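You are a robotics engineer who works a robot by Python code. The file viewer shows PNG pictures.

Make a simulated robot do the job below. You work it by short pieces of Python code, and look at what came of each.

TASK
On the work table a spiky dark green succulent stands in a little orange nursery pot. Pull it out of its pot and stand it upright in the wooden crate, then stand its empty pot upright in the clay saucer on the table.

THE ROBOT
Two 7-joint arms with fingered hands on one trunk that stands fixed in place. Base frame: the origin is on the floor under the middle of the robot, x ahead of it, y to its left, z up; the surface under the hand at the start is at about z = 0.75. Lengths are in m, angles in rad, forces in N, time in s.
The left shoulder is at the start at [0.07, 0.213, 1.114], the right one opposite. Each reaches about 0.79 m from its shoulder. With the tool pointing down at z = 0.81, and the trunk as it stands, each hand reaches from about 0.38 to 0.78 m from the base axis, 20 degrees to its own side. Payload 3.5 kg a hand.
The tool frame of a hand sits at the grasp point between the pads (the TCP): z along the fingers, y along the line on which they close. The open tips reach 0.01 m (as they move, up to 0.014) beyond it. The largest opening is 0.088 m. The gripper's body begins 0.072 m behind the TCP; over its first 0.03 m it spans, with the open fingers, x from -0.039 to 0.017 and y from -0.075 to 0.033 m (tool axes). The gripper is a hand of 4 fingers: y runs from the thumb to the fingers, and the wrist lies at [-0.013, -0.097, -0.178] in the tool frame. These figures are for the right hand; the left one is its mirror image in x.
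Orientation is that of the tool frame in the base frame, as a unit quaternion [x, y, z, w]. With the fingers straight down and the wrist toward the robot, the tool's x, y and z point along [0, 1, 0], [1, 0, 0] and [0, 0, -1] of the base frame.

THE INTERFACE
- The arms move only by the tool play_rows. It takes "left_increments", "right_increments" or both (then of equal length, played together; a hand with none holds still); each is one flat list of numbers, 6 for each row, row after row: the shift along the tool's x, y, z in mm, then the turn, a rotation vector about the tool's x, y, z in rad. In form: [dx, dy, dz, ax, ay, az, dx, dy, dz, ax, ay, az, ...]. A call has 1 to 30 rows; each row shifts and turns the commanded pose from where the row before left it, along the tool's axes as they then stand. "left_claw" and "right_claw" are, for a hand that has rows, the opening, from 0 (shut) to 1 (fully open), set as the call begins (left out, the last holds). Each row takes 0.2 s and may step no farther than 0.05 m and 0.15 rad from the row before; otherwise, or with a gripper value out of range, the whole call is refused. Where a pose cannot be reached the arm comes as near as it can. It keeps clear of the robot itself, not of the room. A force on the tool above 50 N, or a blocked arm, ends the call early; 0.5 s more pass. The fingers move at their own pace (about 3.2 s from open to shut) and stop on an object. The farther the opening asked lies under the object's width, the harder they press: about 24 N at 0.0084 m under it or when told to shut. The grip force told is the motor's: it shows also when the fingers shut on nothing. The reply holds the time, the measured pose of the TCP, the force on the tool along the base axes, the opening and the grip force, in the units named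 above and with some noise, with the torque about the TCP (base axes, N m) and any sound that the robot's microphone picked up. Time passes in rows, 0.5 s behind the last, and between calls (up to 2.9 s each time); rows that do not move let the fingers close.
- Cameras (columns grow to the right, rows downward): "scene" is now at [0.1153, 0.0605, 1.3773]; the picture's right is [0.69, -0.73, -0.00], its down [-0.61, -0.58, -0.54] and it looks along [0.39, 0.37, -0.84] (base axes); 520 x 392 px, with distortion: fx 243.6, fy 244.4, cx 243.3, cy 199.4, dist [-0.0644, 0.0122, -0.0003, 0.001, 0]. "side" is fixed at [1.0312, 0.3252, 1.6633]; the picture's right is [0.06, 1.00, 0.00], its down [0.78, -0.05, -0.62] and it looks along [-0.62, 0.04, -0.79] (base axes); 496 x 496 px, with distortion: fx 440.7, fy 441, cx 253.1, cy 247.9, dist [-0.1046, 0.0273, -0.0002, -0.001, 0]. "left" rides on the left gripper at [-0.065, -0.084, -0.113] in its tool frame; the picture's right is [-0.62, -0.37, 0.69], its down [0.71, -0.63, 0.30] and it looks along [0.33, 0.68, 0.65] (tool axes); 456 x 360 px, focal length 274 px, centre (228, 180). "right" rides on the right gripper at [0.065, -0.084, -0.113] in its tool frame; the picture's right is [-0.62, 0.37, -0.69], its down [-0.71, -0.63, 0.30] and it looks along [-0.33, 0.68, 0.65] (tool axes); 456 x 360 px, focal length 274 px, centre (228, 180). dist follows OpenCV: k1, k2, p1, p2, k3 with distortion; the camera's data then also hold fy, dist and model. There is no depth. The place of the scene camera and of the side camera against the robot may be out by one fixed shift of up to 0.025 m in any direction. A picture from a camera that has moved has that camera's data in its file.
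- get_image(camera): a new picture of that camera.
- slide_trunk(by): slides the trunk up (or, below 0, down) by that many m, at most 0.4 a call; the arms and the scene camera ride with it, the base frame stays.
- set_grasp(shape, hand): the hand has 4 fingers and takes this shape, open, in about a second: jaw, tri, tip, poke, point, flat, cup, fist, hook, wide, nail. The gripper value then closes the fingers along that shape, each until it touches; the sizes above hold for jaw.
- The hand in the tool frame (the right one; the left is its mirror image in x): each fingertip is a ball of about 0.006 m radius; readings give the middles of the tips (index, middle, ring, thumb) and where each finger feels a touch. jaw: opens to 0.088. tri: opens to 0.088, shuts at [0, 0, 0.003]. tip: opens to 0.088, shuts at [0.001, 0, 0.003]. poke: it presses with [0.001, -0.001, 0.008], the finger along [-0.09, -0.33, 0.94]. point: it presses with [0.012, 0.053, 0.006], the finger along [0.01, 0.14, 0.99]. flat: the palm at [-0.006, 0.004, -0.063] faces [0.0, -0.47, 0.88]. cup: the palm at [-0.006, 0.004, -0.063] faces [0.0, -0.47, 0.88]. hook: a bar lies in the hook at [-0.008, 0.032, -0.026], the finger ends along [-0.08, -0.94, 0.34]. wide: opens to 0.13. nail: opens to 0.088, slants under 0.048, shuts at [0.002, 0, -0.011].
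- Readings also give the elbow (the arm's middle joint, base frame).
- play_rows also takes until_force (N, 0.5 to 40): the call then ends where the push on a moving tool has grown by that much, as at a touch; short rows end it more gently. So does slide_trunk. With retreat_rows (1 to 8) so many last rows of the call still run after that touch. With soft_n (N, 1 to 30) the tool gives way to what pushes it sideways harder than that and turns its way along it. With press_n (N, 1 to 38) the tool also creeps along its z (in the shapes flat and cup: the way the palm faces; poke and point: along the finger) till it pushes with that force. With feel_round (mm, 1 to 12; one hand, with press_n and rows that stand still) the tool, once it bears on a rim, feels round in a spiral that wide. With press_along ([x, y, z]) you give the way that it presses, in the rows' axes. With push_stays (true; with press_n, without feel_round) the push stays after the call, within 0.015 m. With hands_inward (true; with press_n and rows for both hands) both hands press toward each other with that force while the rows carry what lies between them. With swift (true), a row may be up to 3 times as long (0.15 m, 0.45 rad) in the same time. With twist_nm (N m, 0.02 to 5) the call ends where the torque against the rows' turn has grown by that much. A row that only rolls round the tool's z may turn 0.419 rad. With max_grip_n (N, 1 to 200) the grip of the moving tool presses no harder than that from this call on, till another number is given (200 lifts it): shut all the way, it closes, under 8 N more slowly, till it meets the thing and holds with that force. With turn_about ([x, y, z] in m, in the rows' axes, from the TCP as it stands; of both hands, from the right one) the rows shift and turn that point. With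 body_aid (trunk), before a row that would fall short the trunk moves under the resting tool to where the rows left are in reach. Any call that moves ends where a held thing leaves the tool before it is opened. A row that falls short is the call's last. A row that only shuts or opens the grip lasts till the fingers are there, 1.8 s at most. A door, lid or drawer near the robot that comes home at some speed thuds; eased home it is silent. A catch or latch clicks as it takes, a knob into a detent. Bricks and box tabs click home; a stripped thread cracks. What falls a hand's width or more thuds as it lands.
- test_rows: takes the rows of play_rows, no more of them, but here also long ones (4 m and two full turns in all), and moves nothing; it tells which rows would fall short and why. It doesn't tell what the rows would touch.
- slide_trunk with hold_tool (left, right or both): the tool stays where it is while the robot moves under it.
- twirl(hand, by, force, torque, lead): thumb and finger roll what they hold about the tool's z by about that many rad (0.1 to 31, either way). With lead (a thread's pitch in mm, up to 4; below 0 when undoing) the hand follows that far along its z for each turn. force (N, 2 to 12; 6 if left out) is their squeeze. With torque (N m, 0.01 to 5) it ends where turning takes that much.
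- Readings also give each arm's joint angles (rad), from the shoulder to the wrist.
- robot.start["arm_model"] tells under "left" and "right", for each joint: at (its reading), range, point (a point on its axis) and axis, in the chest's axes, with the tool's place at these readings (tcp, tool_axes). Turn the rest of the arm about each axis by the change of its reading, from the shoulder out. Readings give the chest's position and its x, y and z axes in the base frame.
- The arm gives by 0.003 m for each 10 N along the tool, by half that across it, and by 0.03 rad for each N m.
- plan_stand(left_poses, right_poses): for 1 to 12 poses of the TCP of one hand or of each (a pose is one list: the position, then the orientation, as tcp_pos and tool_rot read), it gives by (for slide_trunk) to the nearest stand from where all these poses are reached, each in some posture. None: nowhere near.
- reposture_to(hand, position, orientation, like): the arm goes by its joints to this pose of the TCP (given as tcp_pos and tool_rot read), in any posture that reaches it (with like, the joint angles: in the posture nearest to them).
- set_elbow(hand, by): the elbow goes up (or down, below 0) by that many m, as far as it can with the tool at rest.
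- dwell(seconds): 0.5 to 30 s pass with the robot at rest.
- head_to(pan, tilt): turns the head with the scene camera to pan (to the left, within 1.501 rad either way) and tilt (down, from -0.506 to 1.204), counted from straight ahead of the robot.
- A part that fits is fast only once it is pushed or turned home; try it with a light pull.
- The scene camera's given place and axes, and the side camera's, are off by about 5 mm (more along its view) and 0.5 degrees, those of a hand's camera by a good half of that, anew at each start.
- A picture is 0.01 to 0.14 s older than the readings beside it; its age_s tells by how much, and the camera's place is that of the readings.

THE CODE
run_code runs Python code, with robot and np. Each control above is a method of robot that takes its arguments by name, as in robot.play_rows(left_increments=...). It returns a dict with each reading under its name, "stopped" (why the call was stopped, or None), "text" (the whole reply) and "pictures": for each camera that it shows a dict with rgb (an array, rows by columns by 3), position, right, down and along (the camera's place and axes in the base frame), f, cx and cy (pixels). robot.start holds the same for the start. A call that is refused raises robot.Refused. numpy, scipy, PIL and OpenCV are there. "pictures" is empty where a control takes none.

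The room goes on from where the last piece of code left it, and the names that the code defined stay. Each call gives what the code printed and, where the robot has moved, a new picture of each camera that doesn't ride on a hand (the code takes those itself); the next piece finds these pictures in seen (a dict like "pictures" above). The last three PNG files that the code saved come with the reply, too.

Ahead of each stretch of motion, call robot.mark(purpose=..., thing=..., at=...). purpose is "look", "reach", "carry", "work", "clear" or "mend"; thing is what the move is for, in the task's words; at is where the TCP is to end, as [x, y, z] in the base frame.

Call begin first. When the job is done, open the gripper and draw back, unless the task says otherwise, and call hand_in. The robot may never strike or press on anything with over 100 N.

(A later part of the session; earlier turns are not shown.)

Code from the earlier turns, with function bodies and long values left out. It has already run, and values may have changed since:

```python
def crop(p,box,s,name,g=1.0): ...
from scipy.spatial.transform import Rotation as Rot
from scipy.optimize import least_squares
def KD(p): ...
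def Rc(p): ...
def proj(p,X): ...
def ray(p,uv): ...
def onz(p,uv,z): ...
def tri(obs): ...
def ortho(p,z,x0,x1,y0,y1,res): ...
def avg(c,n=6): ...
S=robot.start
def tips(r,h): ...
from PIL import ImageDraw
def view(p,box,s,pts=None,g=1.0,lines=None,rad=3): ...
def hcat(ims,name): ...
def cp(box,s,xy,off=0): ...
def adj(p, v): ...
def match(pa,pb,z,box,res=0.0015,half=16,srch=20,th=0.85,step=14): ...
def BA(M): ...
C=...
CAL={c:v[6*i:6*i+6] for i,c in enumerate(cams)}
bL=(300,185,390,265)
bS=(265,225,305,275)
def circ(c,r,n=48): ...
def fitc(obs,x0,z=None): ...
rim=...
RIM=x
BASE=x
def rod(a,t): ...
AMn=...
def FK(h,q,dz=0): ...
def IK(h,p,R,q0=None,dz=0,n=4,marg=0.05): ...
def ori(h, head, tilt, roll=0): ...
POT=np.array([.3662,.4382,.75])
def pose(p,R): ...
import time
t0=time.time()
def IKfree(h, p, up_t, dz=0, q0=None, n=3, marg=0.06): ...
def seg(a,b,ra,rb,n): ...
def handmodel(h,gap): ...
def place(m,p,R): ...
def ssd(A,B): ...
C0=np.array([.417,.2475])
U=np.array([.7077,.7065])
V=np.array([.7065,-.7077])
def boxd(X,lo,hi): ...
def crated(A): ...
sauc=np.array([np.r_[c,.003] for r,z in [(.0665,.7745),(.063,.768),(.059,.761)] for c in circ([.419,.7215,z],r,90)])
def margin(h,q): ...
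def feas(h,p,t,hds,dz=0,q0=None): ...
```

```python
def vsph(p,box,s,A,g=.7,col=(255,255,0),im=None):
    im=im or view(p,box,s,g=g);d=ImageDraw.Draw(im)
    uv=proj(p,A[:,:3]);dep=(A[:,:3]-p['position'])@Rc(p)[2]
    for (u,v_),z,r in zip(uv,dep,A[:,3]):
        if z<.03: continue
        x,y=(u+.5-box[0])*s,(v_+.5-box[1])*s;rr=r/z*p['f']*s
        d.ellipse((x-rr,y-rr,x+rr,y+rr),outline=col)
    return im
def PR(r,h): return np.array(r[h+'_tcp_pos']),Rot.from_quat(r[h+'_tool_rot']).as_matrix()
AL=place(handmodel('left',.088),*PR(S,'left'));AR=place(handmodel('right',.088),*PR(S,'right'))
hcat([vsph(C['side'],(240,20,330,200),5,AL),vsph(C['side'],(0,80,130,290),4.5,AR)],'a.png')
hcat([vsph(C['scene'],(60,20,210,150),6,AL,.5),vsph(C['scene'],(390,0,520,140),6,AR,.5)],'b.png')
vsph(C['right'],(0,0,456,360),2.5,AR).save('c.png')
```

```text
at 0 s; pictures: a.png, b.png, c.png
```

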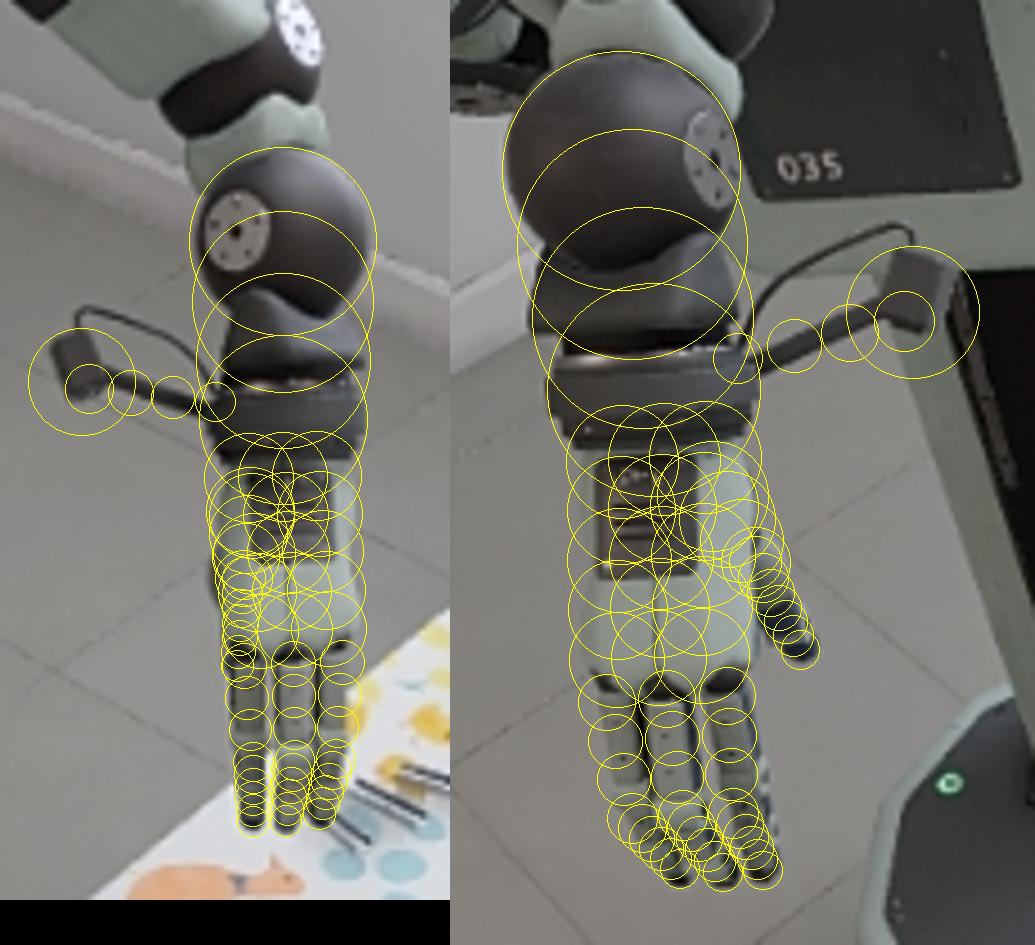

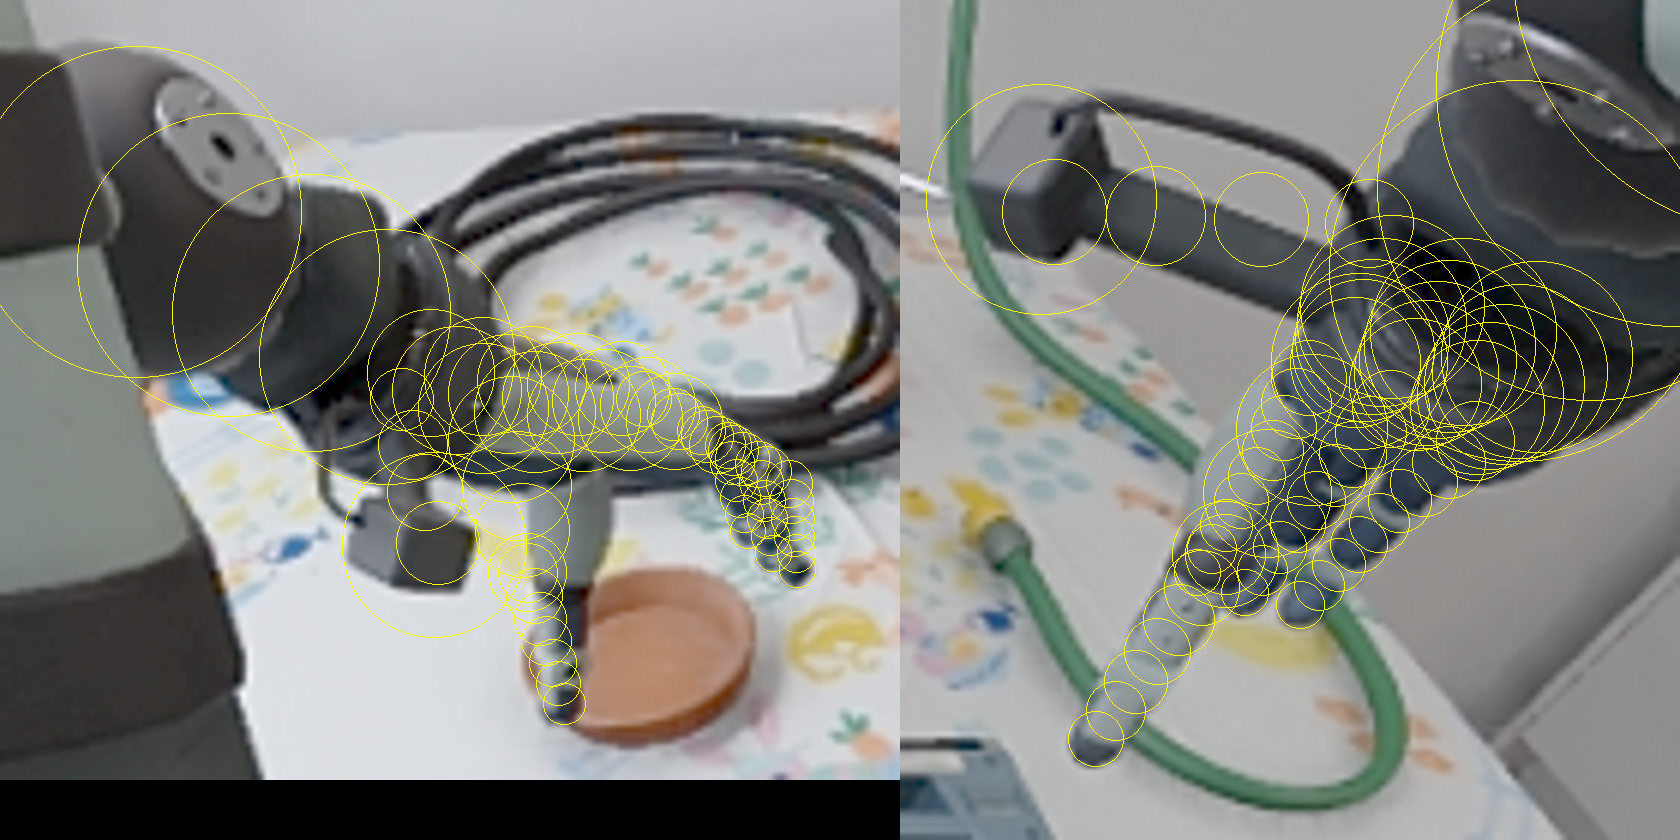

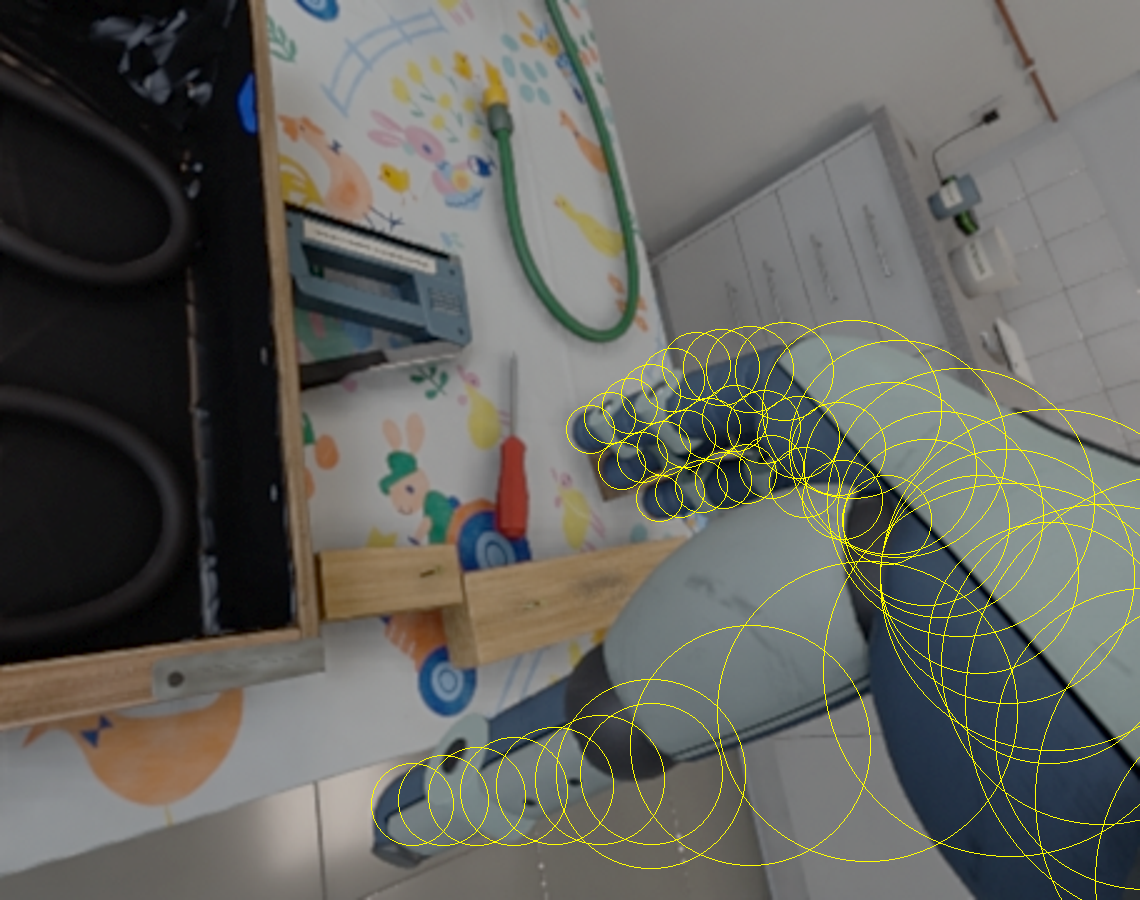

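```python
def handmodel(h,gap):
    y=gap/2+.006;s=[]
    for xm,xt,zt_ in [(.008,.005,.003),(-.010,-.009,.003),(-.029,-.023,0)]:
        mcp=[xm,.024,-.062];pip=[(xm+xt)/2,.024+.42*y,-.031];tip=[xt,y,zt_]
        s+=seg(mcp,pip,.008,.008,5)+seg(pip,tip,.008,.006,7)
    tm=[.002,-.016-.44*y,-.036]
    s+=seg([.004,-.022,-.072],tm,.014,.011,5)+seg(tm,[0,-y,.002],.008,.007,7)
    for x in(-.025,-.011,.003): s+=seg([x,.015,-.072],[x,-.04,-.105],.015,.018,5)
    s+=seg([-.012,-.055,-.122],[-.013,-.097,-.178],.034,.037,4)
    s+=seg([.015,-.058,-.118],[.065,-.088,-.118],.007,.007,5)+[np.array([.068,-.09,-.12,.018])]
    s=np.array(s)
    if h=='left':s[:,0]*=-1
    return s
def hh(tL,hL,tR,hR,d,roll=0,gaps=(.055,.04,.022)):
    A=place(handmodel('left',.05),np.array([0,0,hL]),ori('left',-90,tL))
    return min(ssd(A,place(handmodel('right',g),np.array([0,0,hR]),ori('right',90+d,tR,roll))) for g in gaps)
for tL in [30,35,40,45]:
  for tR in [45,55,65,80]:
    print(tL,tR,[' '.join('%d:%.0f'%(d,1000*hh(tL,.028,tR,hR,d)) for d in [-40,-20,-10,0,10,20,40,70,90]) for hR in (.062,.068)])
for tL in [30,35,40,45]:
  o=[]
  for off in [(0,0),(.008,-.005),(.012,-.008)]:
    A=place(handmodel('left',.062),np.array([.419+off[0],.7215+off[1],.756+.028]),ori('left',0,tL));o.append(round(ssd(A,sauc)*1000,1))
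  print('tL',tL,'saucer',np.array(o),'lowest',round((A[:,2]-A[:,3]).min()-.756,4))
```

```text
30 45 ['-40:-2 -20:4 -10:9 0:6 10:3 20:-1 40:-8 70:-11 90:-13', '-40:2 -20:8 -10:12 0:11 10:7 20:4 40:-3 70:-8 90:-10']
30 55 ['-40:-2 -20:4 -10:9 0:7 10:4 20:1 40:-4 70:-9 90:-11', '-40:2 -20:8 -10:12 0:12 10:9 20:6 40:1 70:-7 90:-7']
30 65 ['-40:-3 -20:4 -10:9 0:7 10:4 20:2 40:-2 70:-8 90:-9', '-40:2 -20:8 -10:12 0:11 10:8 20:6 40:2 70:-6 90:-5']
30 80 ['-40:-3 -20:4 -10:9 0:6 10:3 20:1 40:-1 70:-6 90:-6', '-40:2 -20:8 -10:12 0:10 10:7 20:5 40:2 70:-2 90:-3']
35 45 ['-40:-5 -20:1 -10:6 0:5 10:1 20:-2 40:-9 70:-11 90:-12', '-40:-2 -20:5 -10:9 0:10 10:6 20:2 40:-5 70:-10 90:-12']
35 55 ['-40:-5 -20:1 -10:6 0:5 10:2 20:-1 40:-6 70:-10 90:-13', '-40:-2 -20:5 -10:9 0:10 10:7 20:3 40:-2 70:-10 90:-10']
35 65 ['-40:-5 -20:1 -10:6 0:4 10:1 20:-1 40:-4 70:-11 90:-10', '-40:-2 -20:5 -10:9 0:9 10:6 20:2 40:-1 70:-9 90:-9']
35 80 ['-40:-6 -20:1 -10:5 0:3 10:1 20:-1 40:-3 70:-9 90:-9', '-40:-2 -20:5 -10:9 0:8 10:5 20:2 40:-1 70:-5 90:-7']
40 45 ['-40:-8 -20:-2 -10:3 0:4 10:-1 20:-4 40:-11 70:-12 90:-13', '-40:-6 -20:1 -10:6 0:8 10:4 20:-0 40:-7 70:-13 90:-13']
40 55 ['-40:-8 -20:-2 -10:3 0:3 10:-1 20:-4 40:-7 70:-12 90:-13', '-40:-6 -20:1 -10:6 0:7 10:3 20:-0 40:-5 70:-13 90:-12']
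40 65 ['-40:-8 -20:-2 -10:3 0:2 10:-1 20:-4 40:-6 70:-13 90:-12', '-40:-6 -20:2 -10:6 0:6 10:3 20:-1 40:-4 70:-11 90:-12']
40 80 ['-40:-8 -20:-2 -10:2 0:-1 10:-2 20:-4 40:-5 70:-12 90:-12', '-40:-5 -20:2 -10:6 0:5 10:2 20:-2 40:-4 70:-8 90:-10']
45 45 ['-40:-11 -20:-5 -10:0 0:1 10:-2 20:-6 40:-12 70:-13 90:-13', '-40:-9 -20:-2 -10:3 0:5 10:1 20:-2 40:-9 70:-12 90:-14']
45 55 ['-40:-11 -20:-5 -10:0 0:0 10:-3 20:-7 40:-9 70:-11 90:-14', '-40:-9 -20:-2 -10:3 0:4 10:-0 20:-3 40:-7 70:-12 90:-12']
45 65 ['-40:-11 -20:-5 -10:0 0:-0 10:-4 20:-7 40:-7 70:-11 90:-12', '-40:-9 -20:-2 -10:3 0:4 10:-1 20:-4 40:-7 70:-11 90:-12']
45 80 ['-40:-11 -20:-5 -10:1 0:-4 10:-4 20:-7 40:-7 70:-11 90:-12', '-40:-9 -20:-1 -10:3 0:2 10:-1 20:-5 40:-6 70:-10 90:-11']
tL 30 saucer [-1.4  4.   6.1] lowest 0.0021
tL 35 saucer [ 0.7  8.2 11.2] lowest 0.0032
tL 40 saucer [ 2.8 10.4 11.2] lowest 0.0044
tL 45 saucer [ 5.5 12.2 11.2] lowest 0.0057
at 0 s; pictures: none, as the robot has not moved
```

```python
from scipy.spatial.transform import Slerp
from math import comb
def ease(n):
    t=np.linspace(0,1,n+1)[1:];return 0.25*t+0.75*(1-np.cos(np.pi*t))/2
def curve(ctrl,Ra,Rb,n,rot_span=(0,1)):
    ctrl=np.array(ctrl,float);k=len(ctrl)-1;t=np.linspace(0,1,400)
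    B=sum(comb(k,i)*(t**i*(1-t)**(k-i))[:,None]*ctrl[i] for i in range(k+1))
    L=np.r_[0,np.cumsum(np.linalg.norm(np.diff(B,axis=0),axis=1))];L=L/L[-1] if L[-1]>1e-9 else t
    sl=Slerp([0,1],Rot.from_matrix([Ra,Rb]))
    return [(np.array([np.interp(s,L,B[:,j]) for j in range(3)]),sl(np.clip((s-rot_span[0])/(rot_span[1]-rot_span[0]),0,1)).as_matrix()) for s in ease(n)]
def rows(start,poses):
    p,R=start;o=[]
    for q,Q in poses:
        o+=list(R.T@(q-p)*1000)+list(Rot.from_matrix(R.T@Q).as_rotvec());p,R=q,Q
    return [float(x) for x in o]
def pic(c,n=4): return adj(avg(c,n),CAL[c])
MEET=np.array([.575,.205,.905])   # the pot's bottom at the meeting place
robot.mark(purpose='reach',thing='succulent',at=list(map(float,MEET+[0,0,.064])))
last=robot.set_grasp(shape='tri',hand='right');print(last['text'])
RL=ori('left',-78,35);hL=np.array([np.cos(np.radians(-78)),np.sin(np.radians(-78)),0])
GL=POT+[0,0,.029]+.001*hL
PRE=GL-.05*RL[:,2]+[0,0,.005]
p0,R0=PR(last,'left')
path=curve([p0,p0+[.02,.07,-.05],PRE-.06*RL[:,2]+[0,0,.03],PRE],R0,RL,13)
plant=np.array([[*POT[:2],.77,.03],[*POT[:2],.80,.03],[*POT[:2],.825,.03],[*POT[:2],.848,.02]])
for p,R in path:
    A=place(handmodel('left',.088),p,R);print(p,round(ssd(A,plant),3),round(crated(A),3),round(ssd(A,sauc),3))
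full=path+[(GL,RL),(GL+[0,0,.15],RL),(MEET+[0,0,.029],RL)]
print(robot.test_rows(left_increments=rows((p0,R0),full))['text'])
pr=pic('right');ps=pic('side')
hcat([view(pr,(0,0,456,360),2,g=.7),view(ps,(0,150,130,290),5,g=.7)],'a.png')
```

```text
clock: 0.9
left_tcp_pos: [0.3126, 0.4456, 1.0139]
left_tool_rot: [0.707, 0.708, -0.002, 0.0]
left_contact_force: [0.5, 0.7, 0.3]
left_wrist_torque: [-0.01, 0.0, -0.01]
left_finger_gap: 0.0876
left_finger_force: 0.0
left_shape: jaw
left_fingertips: [[-0.0049, 0.0494, 0.002], [0.0091, 0.0498, 0.0028], [0.0227, 0.0501, -0.0001], [0.0001, -0.0498, 0.0006]]
left_joint angles: [2.873, 0.12, -1.321, 2.281, -0.899, -0.288, -0.846]
left_elbow: [0.1511, 0.2764, 1.3928]
right_tcp_pos: [0.5824, 0.0571, 1.1069]
right_tool_rot: [0.707, 0.708, -0.002, 0.0]
right_contact_force: [0.5, -0.8, 0.3]
right_wrist_torque: [0.0, 0.01, 0.01]
right_finger_gap: 0.0864
right_finger_force: 0.1
right_shape: tri
right_fingertips: [[0.0066, 0.0487, 0.0018], [-0.0073, 0.0501, 0.0027], [-0.021, -0.0066, -0.0435], [0.0, -0.0506, 0.0015]]
right_joint angles: [2.405, -0.25, 0.923, 1.014, 1.044, -0.51, -0.229]
right_elbow: [0.2707, -0.1168, 1.311]
trunk travel left (down, up): [-0.677, 0.163]
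chest position: [0.0023, 0.003, 1.1128]
chest axes: [[1.0, -0.0001, -0.0025], [0.0001, 1.0, -0.0017], [0.0025, 0.0017, 1.0]]
head pan, tilt: [0.756, 1.002]
[0.3142 0.4511 1.0098] 0.133 0.212 0.291
[0.3169 0.46   1.0024] 0.127 0.212 0.278
[0.3207 0.4713 0.991 ] 0.118 0.21 0.261
[0.3253 0.4835 0.9756] 0.108 0.207 0.239
[0.3304 0.4946 0.956 ] 0.096 0.202 0.215
[0.3358 0.5028 0.9331] 0.082 0.196 0.19
[0.341  0.5068 0.9084] 0.07 0.189 0.167
[0.3458 0.5062 0.884 ] 0.058 0.182 0.149
[0.3498 0.5017 0.8617] 0.048 0.176 0.133
[0.353  0.495  0.8429] 0.037 0.169 0.123
[0.3554 0.4876 0.8284] 0.031 0.163 0.115
[0.357  0.4813 0.8183] 0.027 0.158 0.111
[0.3579 0.4773 0.8127] 0.026 0.155 0.11
every row is in reach
left fingertips at the last pose, as now bent (base frame): [[0.623, 0.21, 0.938], [0.622, 0.217, 0.926], [0.62, 0.227, 0.917], [0.525, 0.193, 0.935]]
at 1 s; pictures: scene, side, a.png
```

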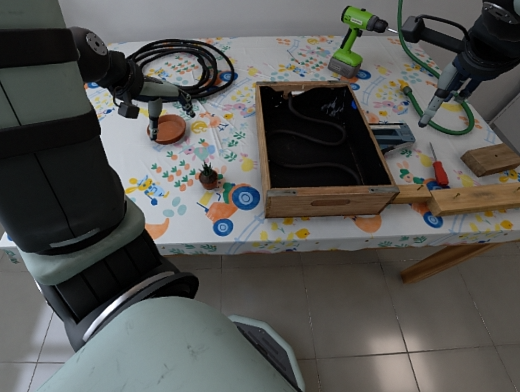

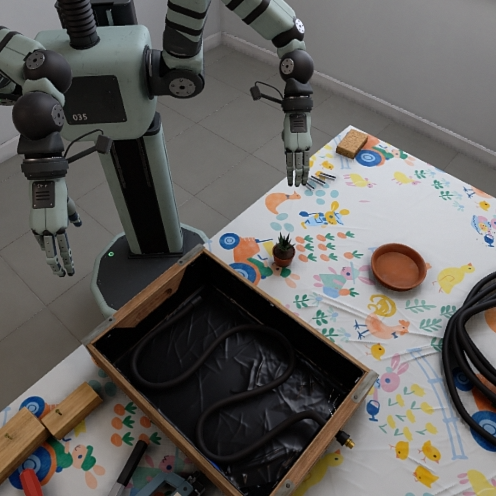

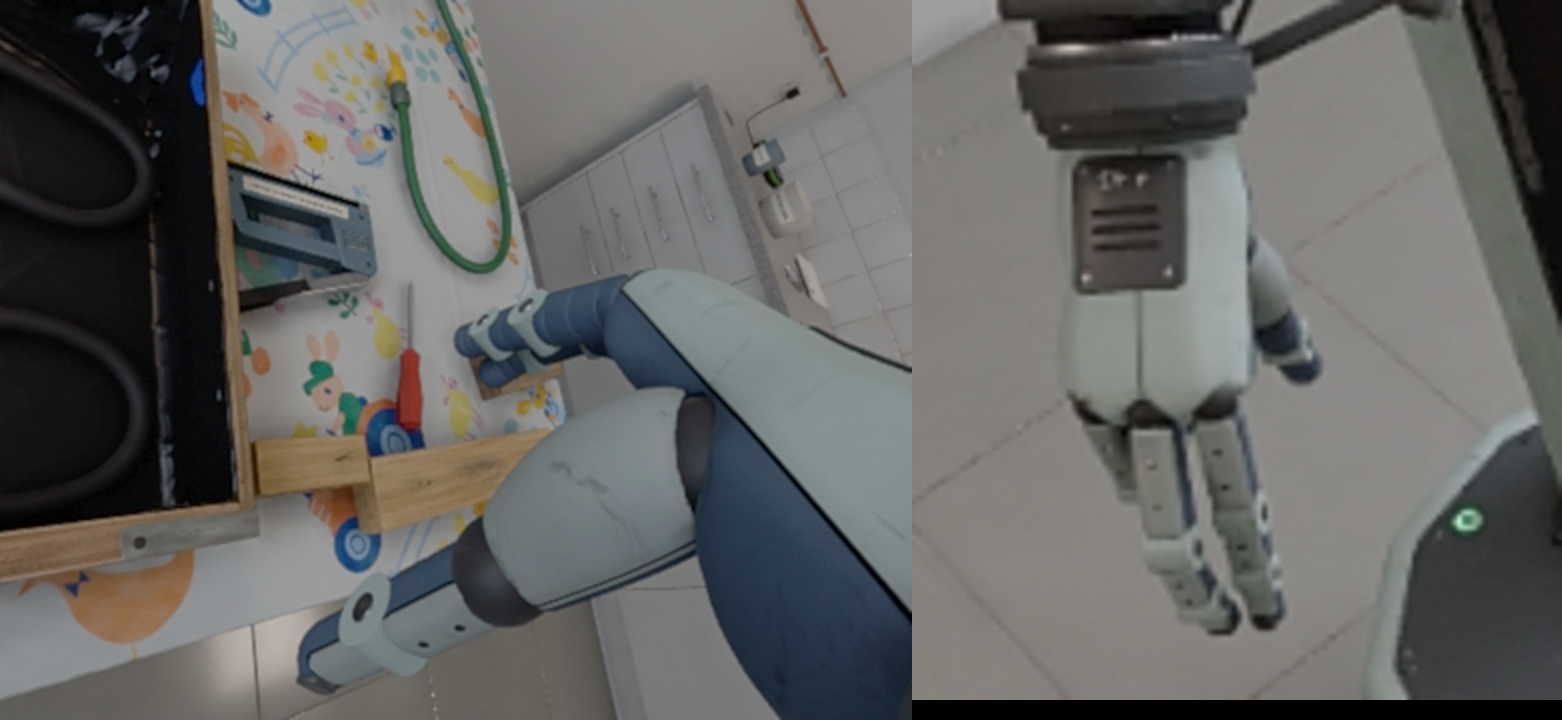

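```python
def show(r,hs=('left','right')):
    print('t',r['clock'],'stopped',r['stopped'])
    for l in r['text'].split('\n'):
        if l.startswith(('clock','chest axes','head pan','trunk travel')):continue
        if l.startswith(('left_','right_')) and not l.startswith(tuple(hs)):continue
        print(l)
robot.mark(purpose='reach',thing='nursery pot',at=list(map(float,GL)))
last=robot.play_rows(left_increments=rows((p0,R0),path),left_claw=0.95);show(last,('left',))
pl=pic('left');ps=pic('side')
L=[circ(RIM[:3],RIM[3]),circ([*BASE[:2],.75],BASE[3])]+[circ([*RIM[:2],z],.001) for z in np.arange(.79,.865,.01)]
view(pl,(0,0,456,360),3,g=.6,lines=L).save('a.png')
pl1=pl
```

```text
t 4.7 stopped None
left_tcp_pos: [0.3577, 0.4776, 0.8123]
left_tool_rot: [0.557, 0.689, -0.291, 0.36]
left_contact_force: [0.4, 0.6, 0.0]
left_wrist_torque: [0.0, 0.01, 0.03]
left_finger_gap: 0.0847
left_finger_force: 0.0
left_shape: jaw
left_fingertips: [[-0.005, 0.0481, 0.0031], [0.0085, 0.0482, 0.003], [0.0229, 0.0484, -0.0008], [-0.0007, -0.0491, 0.0015]]
left_joint angles: [2.527, 1.401, -0.73, 1.381, -0.981, -0.634, -0.34]
left_elbow: [0.1011, 0.5061, 1.1259]
left joints allow a turn about the tool's z of: [0.698, -3.142]
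chest position: [0.0017, 0.0037, 1.1147]
at 5 s; pictures: scene, side, a.png
```

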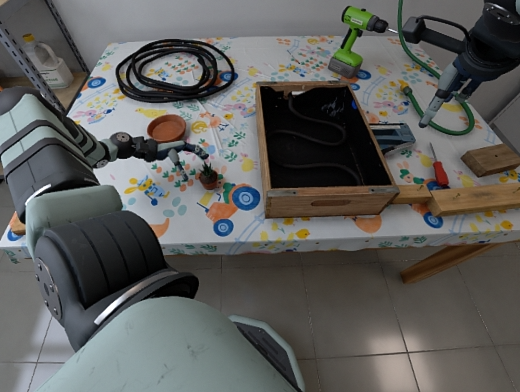

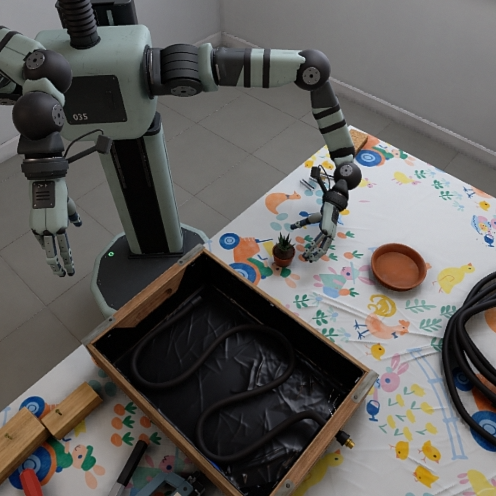

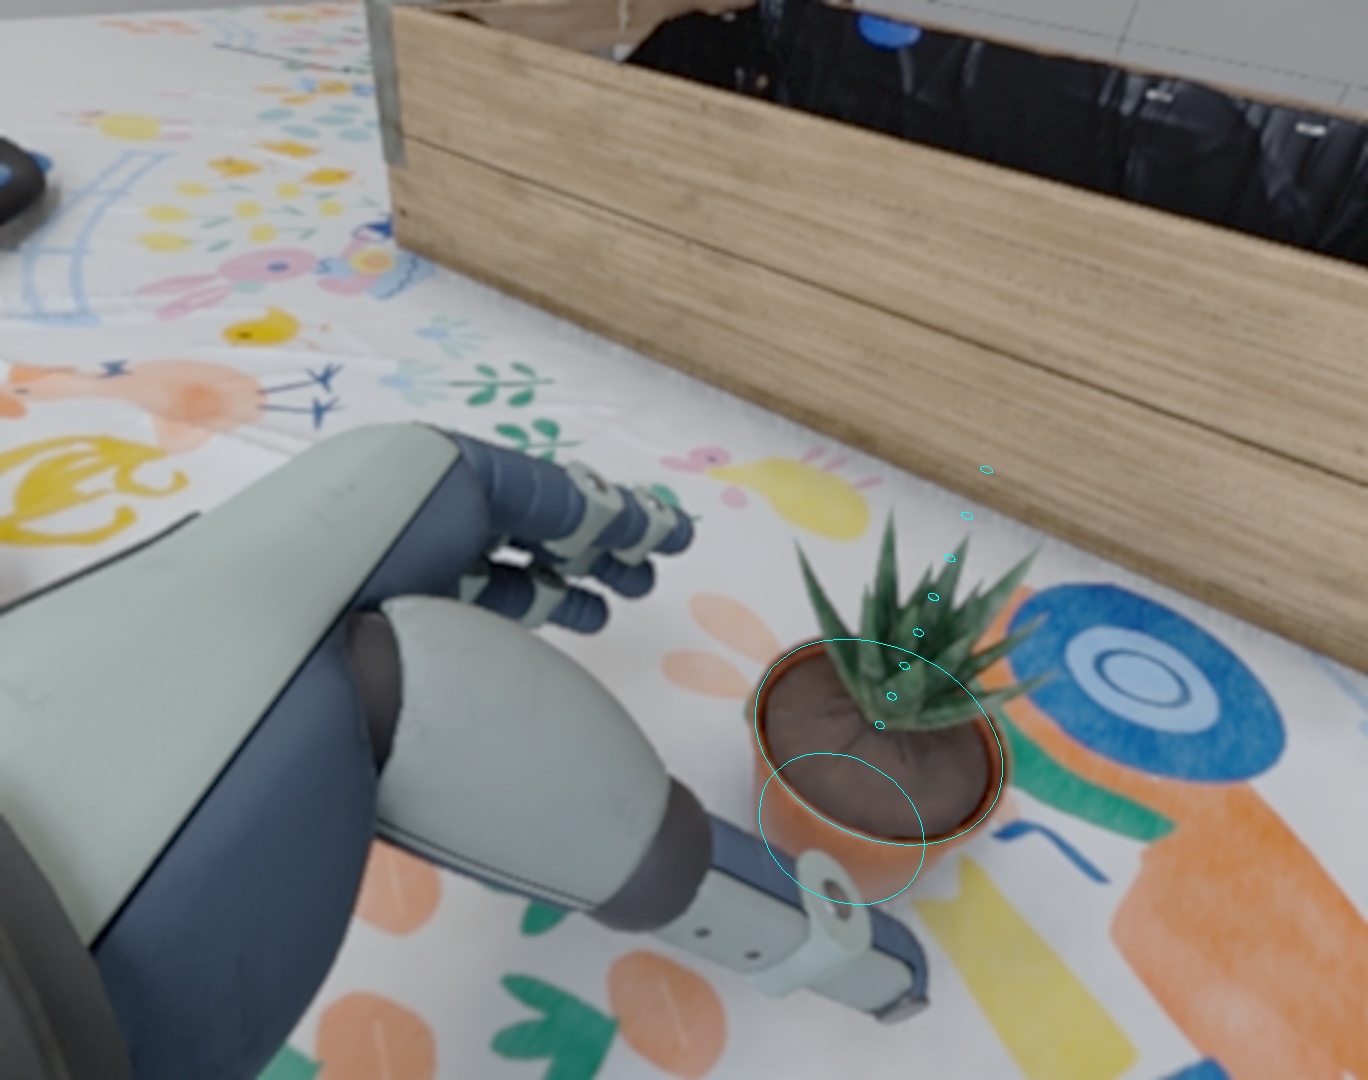

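```python
m=match(pl1,C['left'],.75,(0.2,0.7,0.2,0.75),res=.001,srch=6,th=.9,step=10)
X=np.array([tri([(pl1,a),(C['left'],b)])[0] for a,b in m]);near=np.linalg.norm(X[:,:2]-POT[:2],axis=1)<.13
print(len(X),np.median(X[:,2]),near.sum(),np.median(X[near,2]),X[near,2].std())
bP=(235,150,365,310)
hcat([view(pl1,bP,7,g=.6)],'a.png')
```

```text
111 0.7502190797721946 23 0.7499016380966843 0.0005417170341756486
at 5 s; pictures: a.png
```

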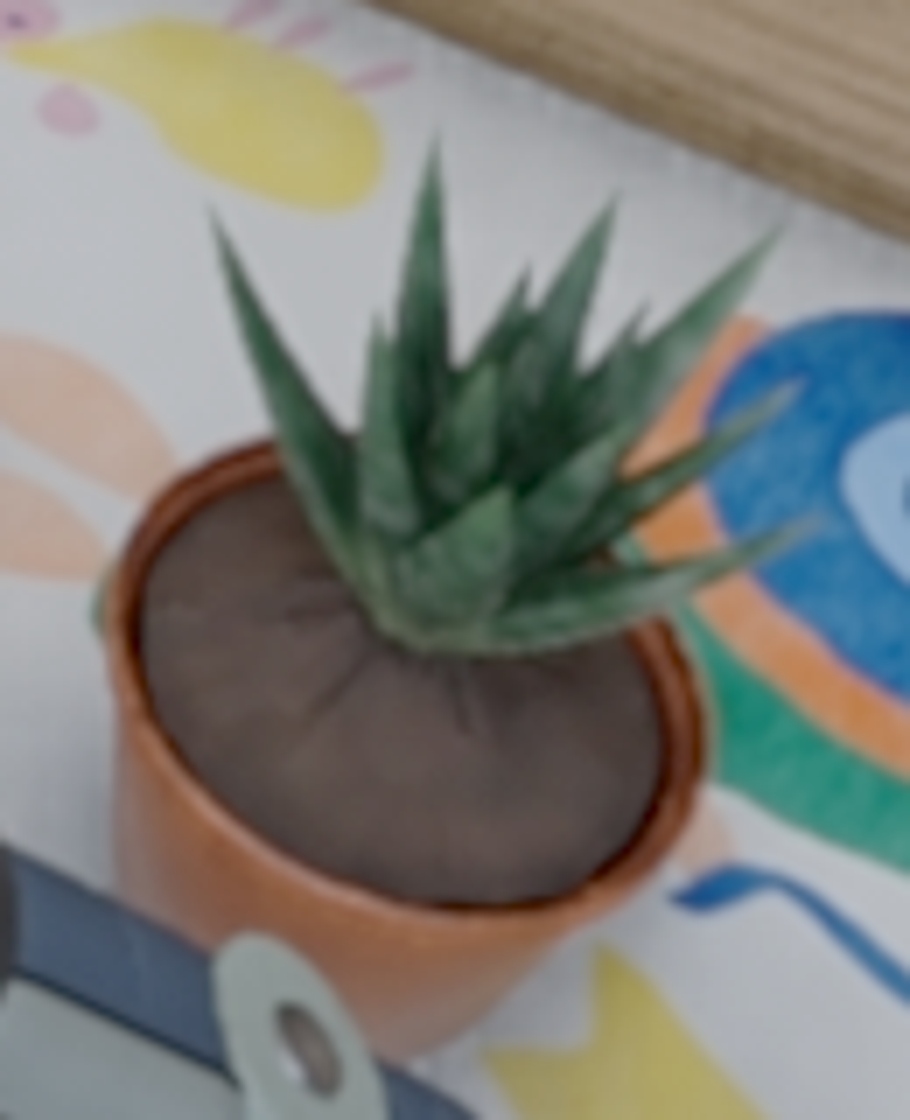

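```python
rim2=rim+[(pl1,cp(bP,7,q)) for q in [(270,437),(170,475),(110,570),(115,680),(200,810),(330,900),(470,930),(600,910),(690,820),(712,720),(680,620)]]*2
x,r=fitc(rim2,RIM);print(x)
POT[:2]=x[:2];GL=POT+[0,0,.029]+.001*hL
st=PR(last,'left')
last=robot.play_rows(left_increments=rows(st,curve([st[0],GL-.02*RL[:,2],GL],st[1],RL,6)),left_claw=0.8);show(last,('left',))
if last['stopped'] is None and np.linalg.norm(last['left_contact_force'])<3:
    last=robot.play_rows(left_increments=[0]*6,left_claw=0.0,max_grip_n=10);show(last,('left',))
pl=pic('left');ps=pic('side')
L=[circ([*POT[:2],x[2]],x[3]),circ(POT,BASE[3])]+[circ([*POT[:2],z],.001) for z in np.arange(.79,.865,.01)]
view(pl,(0,0,456,360),3,g=.6,lines=L).save('a.png')
view(ps,(255,200,345,290),9,g=.6,lines=L).save('b.png')
```

```text
[0.3662 0.4385 0.7889 0.0285]
t 6.2 stopped None
left_tcp_pos: [0.3667, 0.4376, 0.7814]
left_tool_rot: [0.557, 0.689, -0.291, 0.36]
left_contact_force: [0.2, 0.0, -0.2]
left_wrist_torque: [0.01, -0.02, 0.0]
left_finger_gap: 0.0719
left_finger_force: 0.0
left_shape: jaw
left_fingertips: [[-0.005, 0.0405, 0.0032], [0.0087, 0.0407, 0.0027], [0.0229, 0.042, 0.0004], [0.0, -0.0424, 0.0035]]
left_joint angles: [2.475, 1.471, -0.569, 1.51, -0.759, -0.569, -0.552]
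left_elbow: [0.0984, 0.5081, 1.1071]
left joints allow a turn about the tool's z of: [0.698, -3.316]
chest position: [0.0017, 0.0037, 1.1147]
t 8.1 stopped None
left_tcp_pos: [0.3666, 0.4378, 0.7814]
left_tool_rot: [0.557, 0.689, -0.291, 0.36]
left_contact_force: [-0.1, -1.0, 1.0]
left_mean force: [0.29, 0.01, -0.31]
left_wrist_torque: [0.01, -0.03, 0.0]
left_finger_gap: 0.0463
left_finger_force: 10.3
left_shape: jaw
left_fingertips: [[-0.005, 0.027, 0.0033], [0.0088, 0.0261, 0.002], [0.0235, 0.0221, -0.0001], [-0.0005, -0.0333, 0.0027]]
left_touch: [[-0.0052, 0.0234, 0.003], [0.009, 0.0225, 0.0031], [0.0213, 0.0189, 0.0024], [-0.0012, -0.0279, 0.0034]]
left_joint angles: [2.475, 1.471, -0.571, 1.51, -0.759, -0.569, -0.552]
left_elbow: [0.0984, 0.5081, 1.1071]
left joints allow a turn about the tool's z of: [0.698, -3.316]
chest position: [0.0017, 0.0037, 1.1146]
at 8 s; pictures: scene, side, a.png, b.png
```

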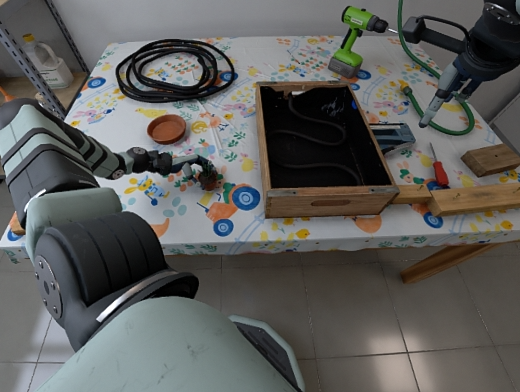

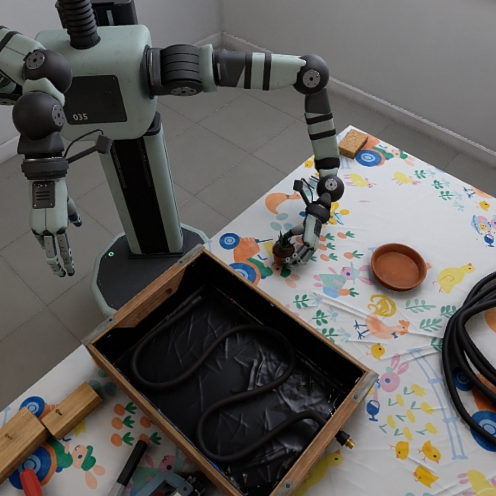

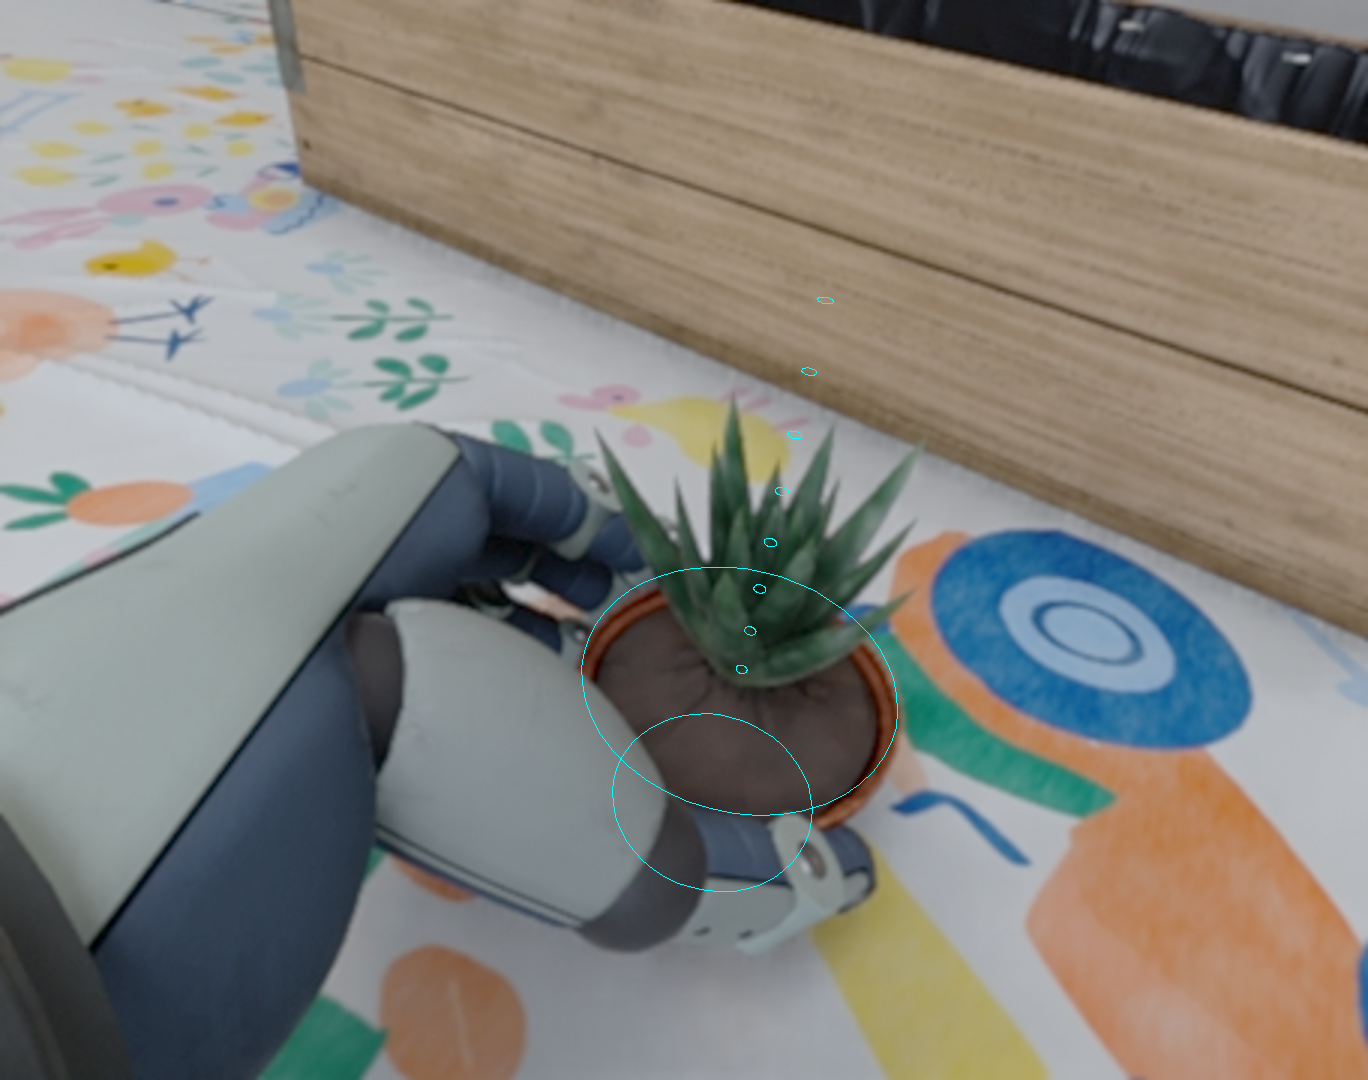

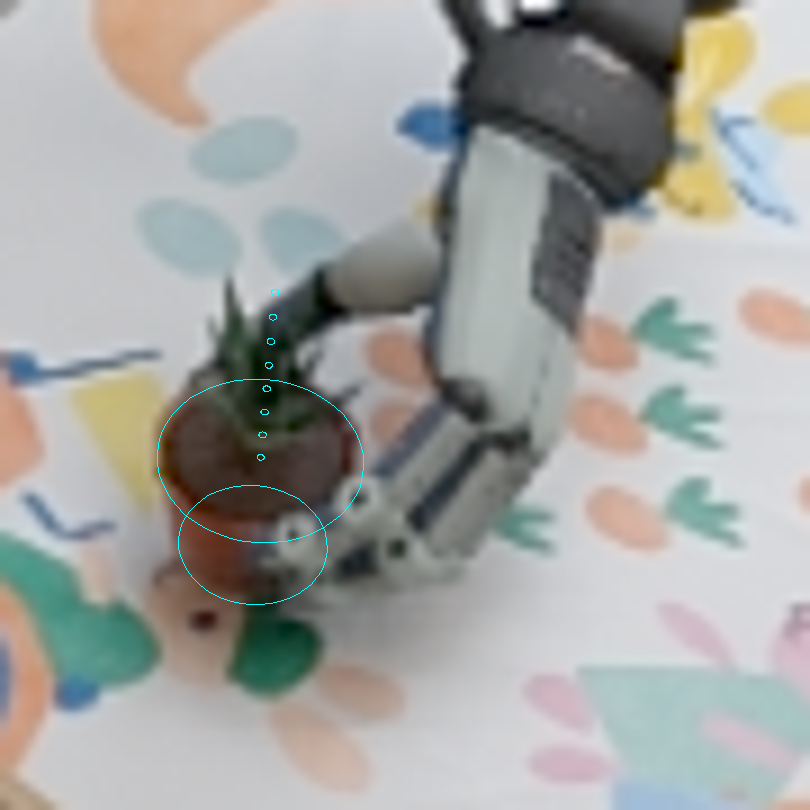

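```python
pl2=pl;gp,gR=PR(last,'left')
ob=[(pl2,cp((0,0),3,q)) for q in [(660,586),(620,600),(592,630),(580,668),(868,642),(893,690),(897,745),(875,795),(835,825)]]
x2,r=fitc(ob,x,z=x[2]);print(x2,r)
sh=np.r_[x2[:2]-x[:2],0];print('shift',sh)
q=dict(pl2);q['position']=pl2['position']-sh
LT=[]
for a,b in zip([(208,200),(437,130),(618,190),(785,222),(805,380),(822,518),(378,312),(528,262),(647,300)],[(597,427),(734,393),(834,424),(925,437),(917,518),(914,591),(677,479),(779,463),(837,481)]):
    X,e=tri([(pl1,cp(bP,7,a)),(q,cp((0,0),3,b))]);LT.append(X);print(X-POT,e)
hcat([view(C['left'],bL,7,pts=LT,g=.55),view(C['side'],bS,14,pts=LT,g=.55)],'a.png')
potT=gR.T@(POT+sh-gp);upT=gR.T@np.array([0,0,1.]);print('pot bottom in tool',potT,upT)
def handtri(gap):
    m=handmodel('right',gap);m[:24,0]+=.0015
    m[24:36]=seg([-.029,.024,-.062],[-.025,.018,-.03],.008,.008,5)+seg([-.025,.018,-.03],[-.022,-.002,-.031],.008,.007,4)+seg([-.022,-.002,-.031],[-.021,-.0066,-.0435],.007,.006,3)
    return m
ML=MEET-RL@potT
A=place(handmodel('left',.048),ML-.003*RL[:,1],RL)
for tR in (50,55,60):
  for hR in (.058,.061,.064):
    print(tR,hR,' '.join('%d:%.0f'%(hd,1000*min(ssd(A,place(handtri(g),MEET+[0,0,hR],ori('right',hd,tR))) for g in (.066,.055,.04,.025))) for hd in (86,90,94,98,102)))
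RR=ori('right',95,58);hRv=np.array([np.cos(np.radians(95)),np.sin(np.radians(95)),0])
GR=MEET+[0,0,.063];PRER=GR-.05*hRv+[0,0,.045]
sr=PR(last,'right')
pathL=curve([gp,gp+[0,0,.15],gp+[.02,-.02,.19],ML+[-.08,.08,.01],ML],gR,RL,18)
pathR=curve([sr[0],PRER-.04*hRv+[0,0,.04],PRER],sr[1],RR,18)
for (p,R),(p2,R2) in zip(pathL,pathR):
    A=np.vstack([place(handmodel('left',.05),p,R),np.r_[p+R@potT+[0,0,.02],.032]]);print(p,round(crated(A),3),round(ssd(A,place(handtri(.066),p2,R2)),3))
SET=np.array([.59,.21,.825])
print(robot.test_rows(left_increments=rows((gp,gR),pathL+[pathL[-1]]*2),right_increments=rows(sr,pathR+[(GR,RR),(GR+[0,0,.06],RR)]))['text'])
```

```text
[0.3629 0.4397 0.7889 0.029 ] [-0.3  0.8  0.2 -0.8  0.3 -0.4 -0.3  0.2  0.4]
shift [-0.0033  0.0012  0.    ]
[0.0134 0.0255 0.0851] [array([-0.1,  0.2]), array([ 0.2, -0.3])]
[0.0183 0.0039 0.0881] [array([-0.2,  0.2]), array([ 0.2, -0.3])]
[ 0.0111 -0.0104  0.0869] [array([-0.1,  0.1]), array([ 0.1, -0.1])]
[ 0.0041 -0.0218  0.0889] [array([ 0.1, -0.1]), array([-0.1,  0.1])]
[-0.014  -0.0132  0.0888] [array([-0.3,  0.4]), array([ 0.4, -0.5])]
[-0.0267 -0.0077  0.0882] [array([-0.3,  0.4]), array([ 0.4, -0.6])]
[-0.0024  0.0164  0.0869] [array([ 0., -0.]), array([-0.,  0.])]
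[ 0.0062 -0.001   0.0833] [array([-0.2,  0.2]), array([ 0.2, -0.3])]
[-0.0019 -0.0069  0.086 ] [array([-0.4,  0.5]), array([ 0.5, -0.7])]
pot bottom in tool [ 0.0273 -0.0032  0.0158] [-0.8209  0.     -0.5711]
50 0.058 86:-3 90:-1 94:0 98:-0 102:-2
50 0.061 86:-2 90:1 94:2 98:2 102:0
50 0.064 86:-0 90:2 94:4 98:4 102:3
55 0.058 86:-3 90:-1 94:0 98:-1 102:-2
55 0.061 86:-1 90:1 94:2 98:1 102:-0
55 0.064 86:-0 90:2 94:4 98:4 102:2
60 0.058 86:-3 90:-1 94:0 98:-1 102:-3
60 0.061 86:-1 90:1 94:2 98:1 102:-1
60 0.064 86:-0 90:2 94:4 98:3 102:2
[0.3666 0.4378 0.7899] 0.13 0.485
[0.3668 0.4376 0.8032] 0.13 0.476
[0.3673 0.437  0.8212] 0.129 0.463
[0.3687 0.4356 0.8434] 0.127 0.444
[0.3719 0.432  0.869 ] 0.122 0.42
[0.3789 0.4242 0.8962] 0.113 0.39
[0.3921 0.4093 0.9206] 0.1 0.353
[0.4112 0.3875 0.9368] 0.081 0.312
[0.433  0.3625 0.9449] 0.06 0.27
[0.4555 0.3369 0.948 ] 0.045 0.23
[0.4777 0.3119 0.9481] 0.04 0.193
[0.4988 0.2883 0.9467] 0.043 0.159
[0.5184 0.2667 0.9446] 0.055 0.13
[0.5359 0.2476 0.9423] 0.072 0.106
[0.5511 0.2315 0.9402] 0.071 0.089
[0.5635 0.2185 0.9384] 0.07 0.077
[0.5728 0.209  0.9372] 0.069 0.071
[0.5787 0.203  0.9364] 0.068 0.068
every row is in reach
left fingertips at the last pose, as now bent (base frame): [[0.604, 0.2, 0.936], [0.601, 0.208, 0.925], [0.596, 0.218, 0.915], [0.545, 0.191, 0.932]]
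right fingertips at the last pose, as now bent (base frame): [[0.622, 0.216, 1.031], [0.624, 0.204, 1.023], [0.572, 0.162, 1.057], [0.524, 0.201, 1.028]]
at 8 s; pictures: scene, side, a.png
```

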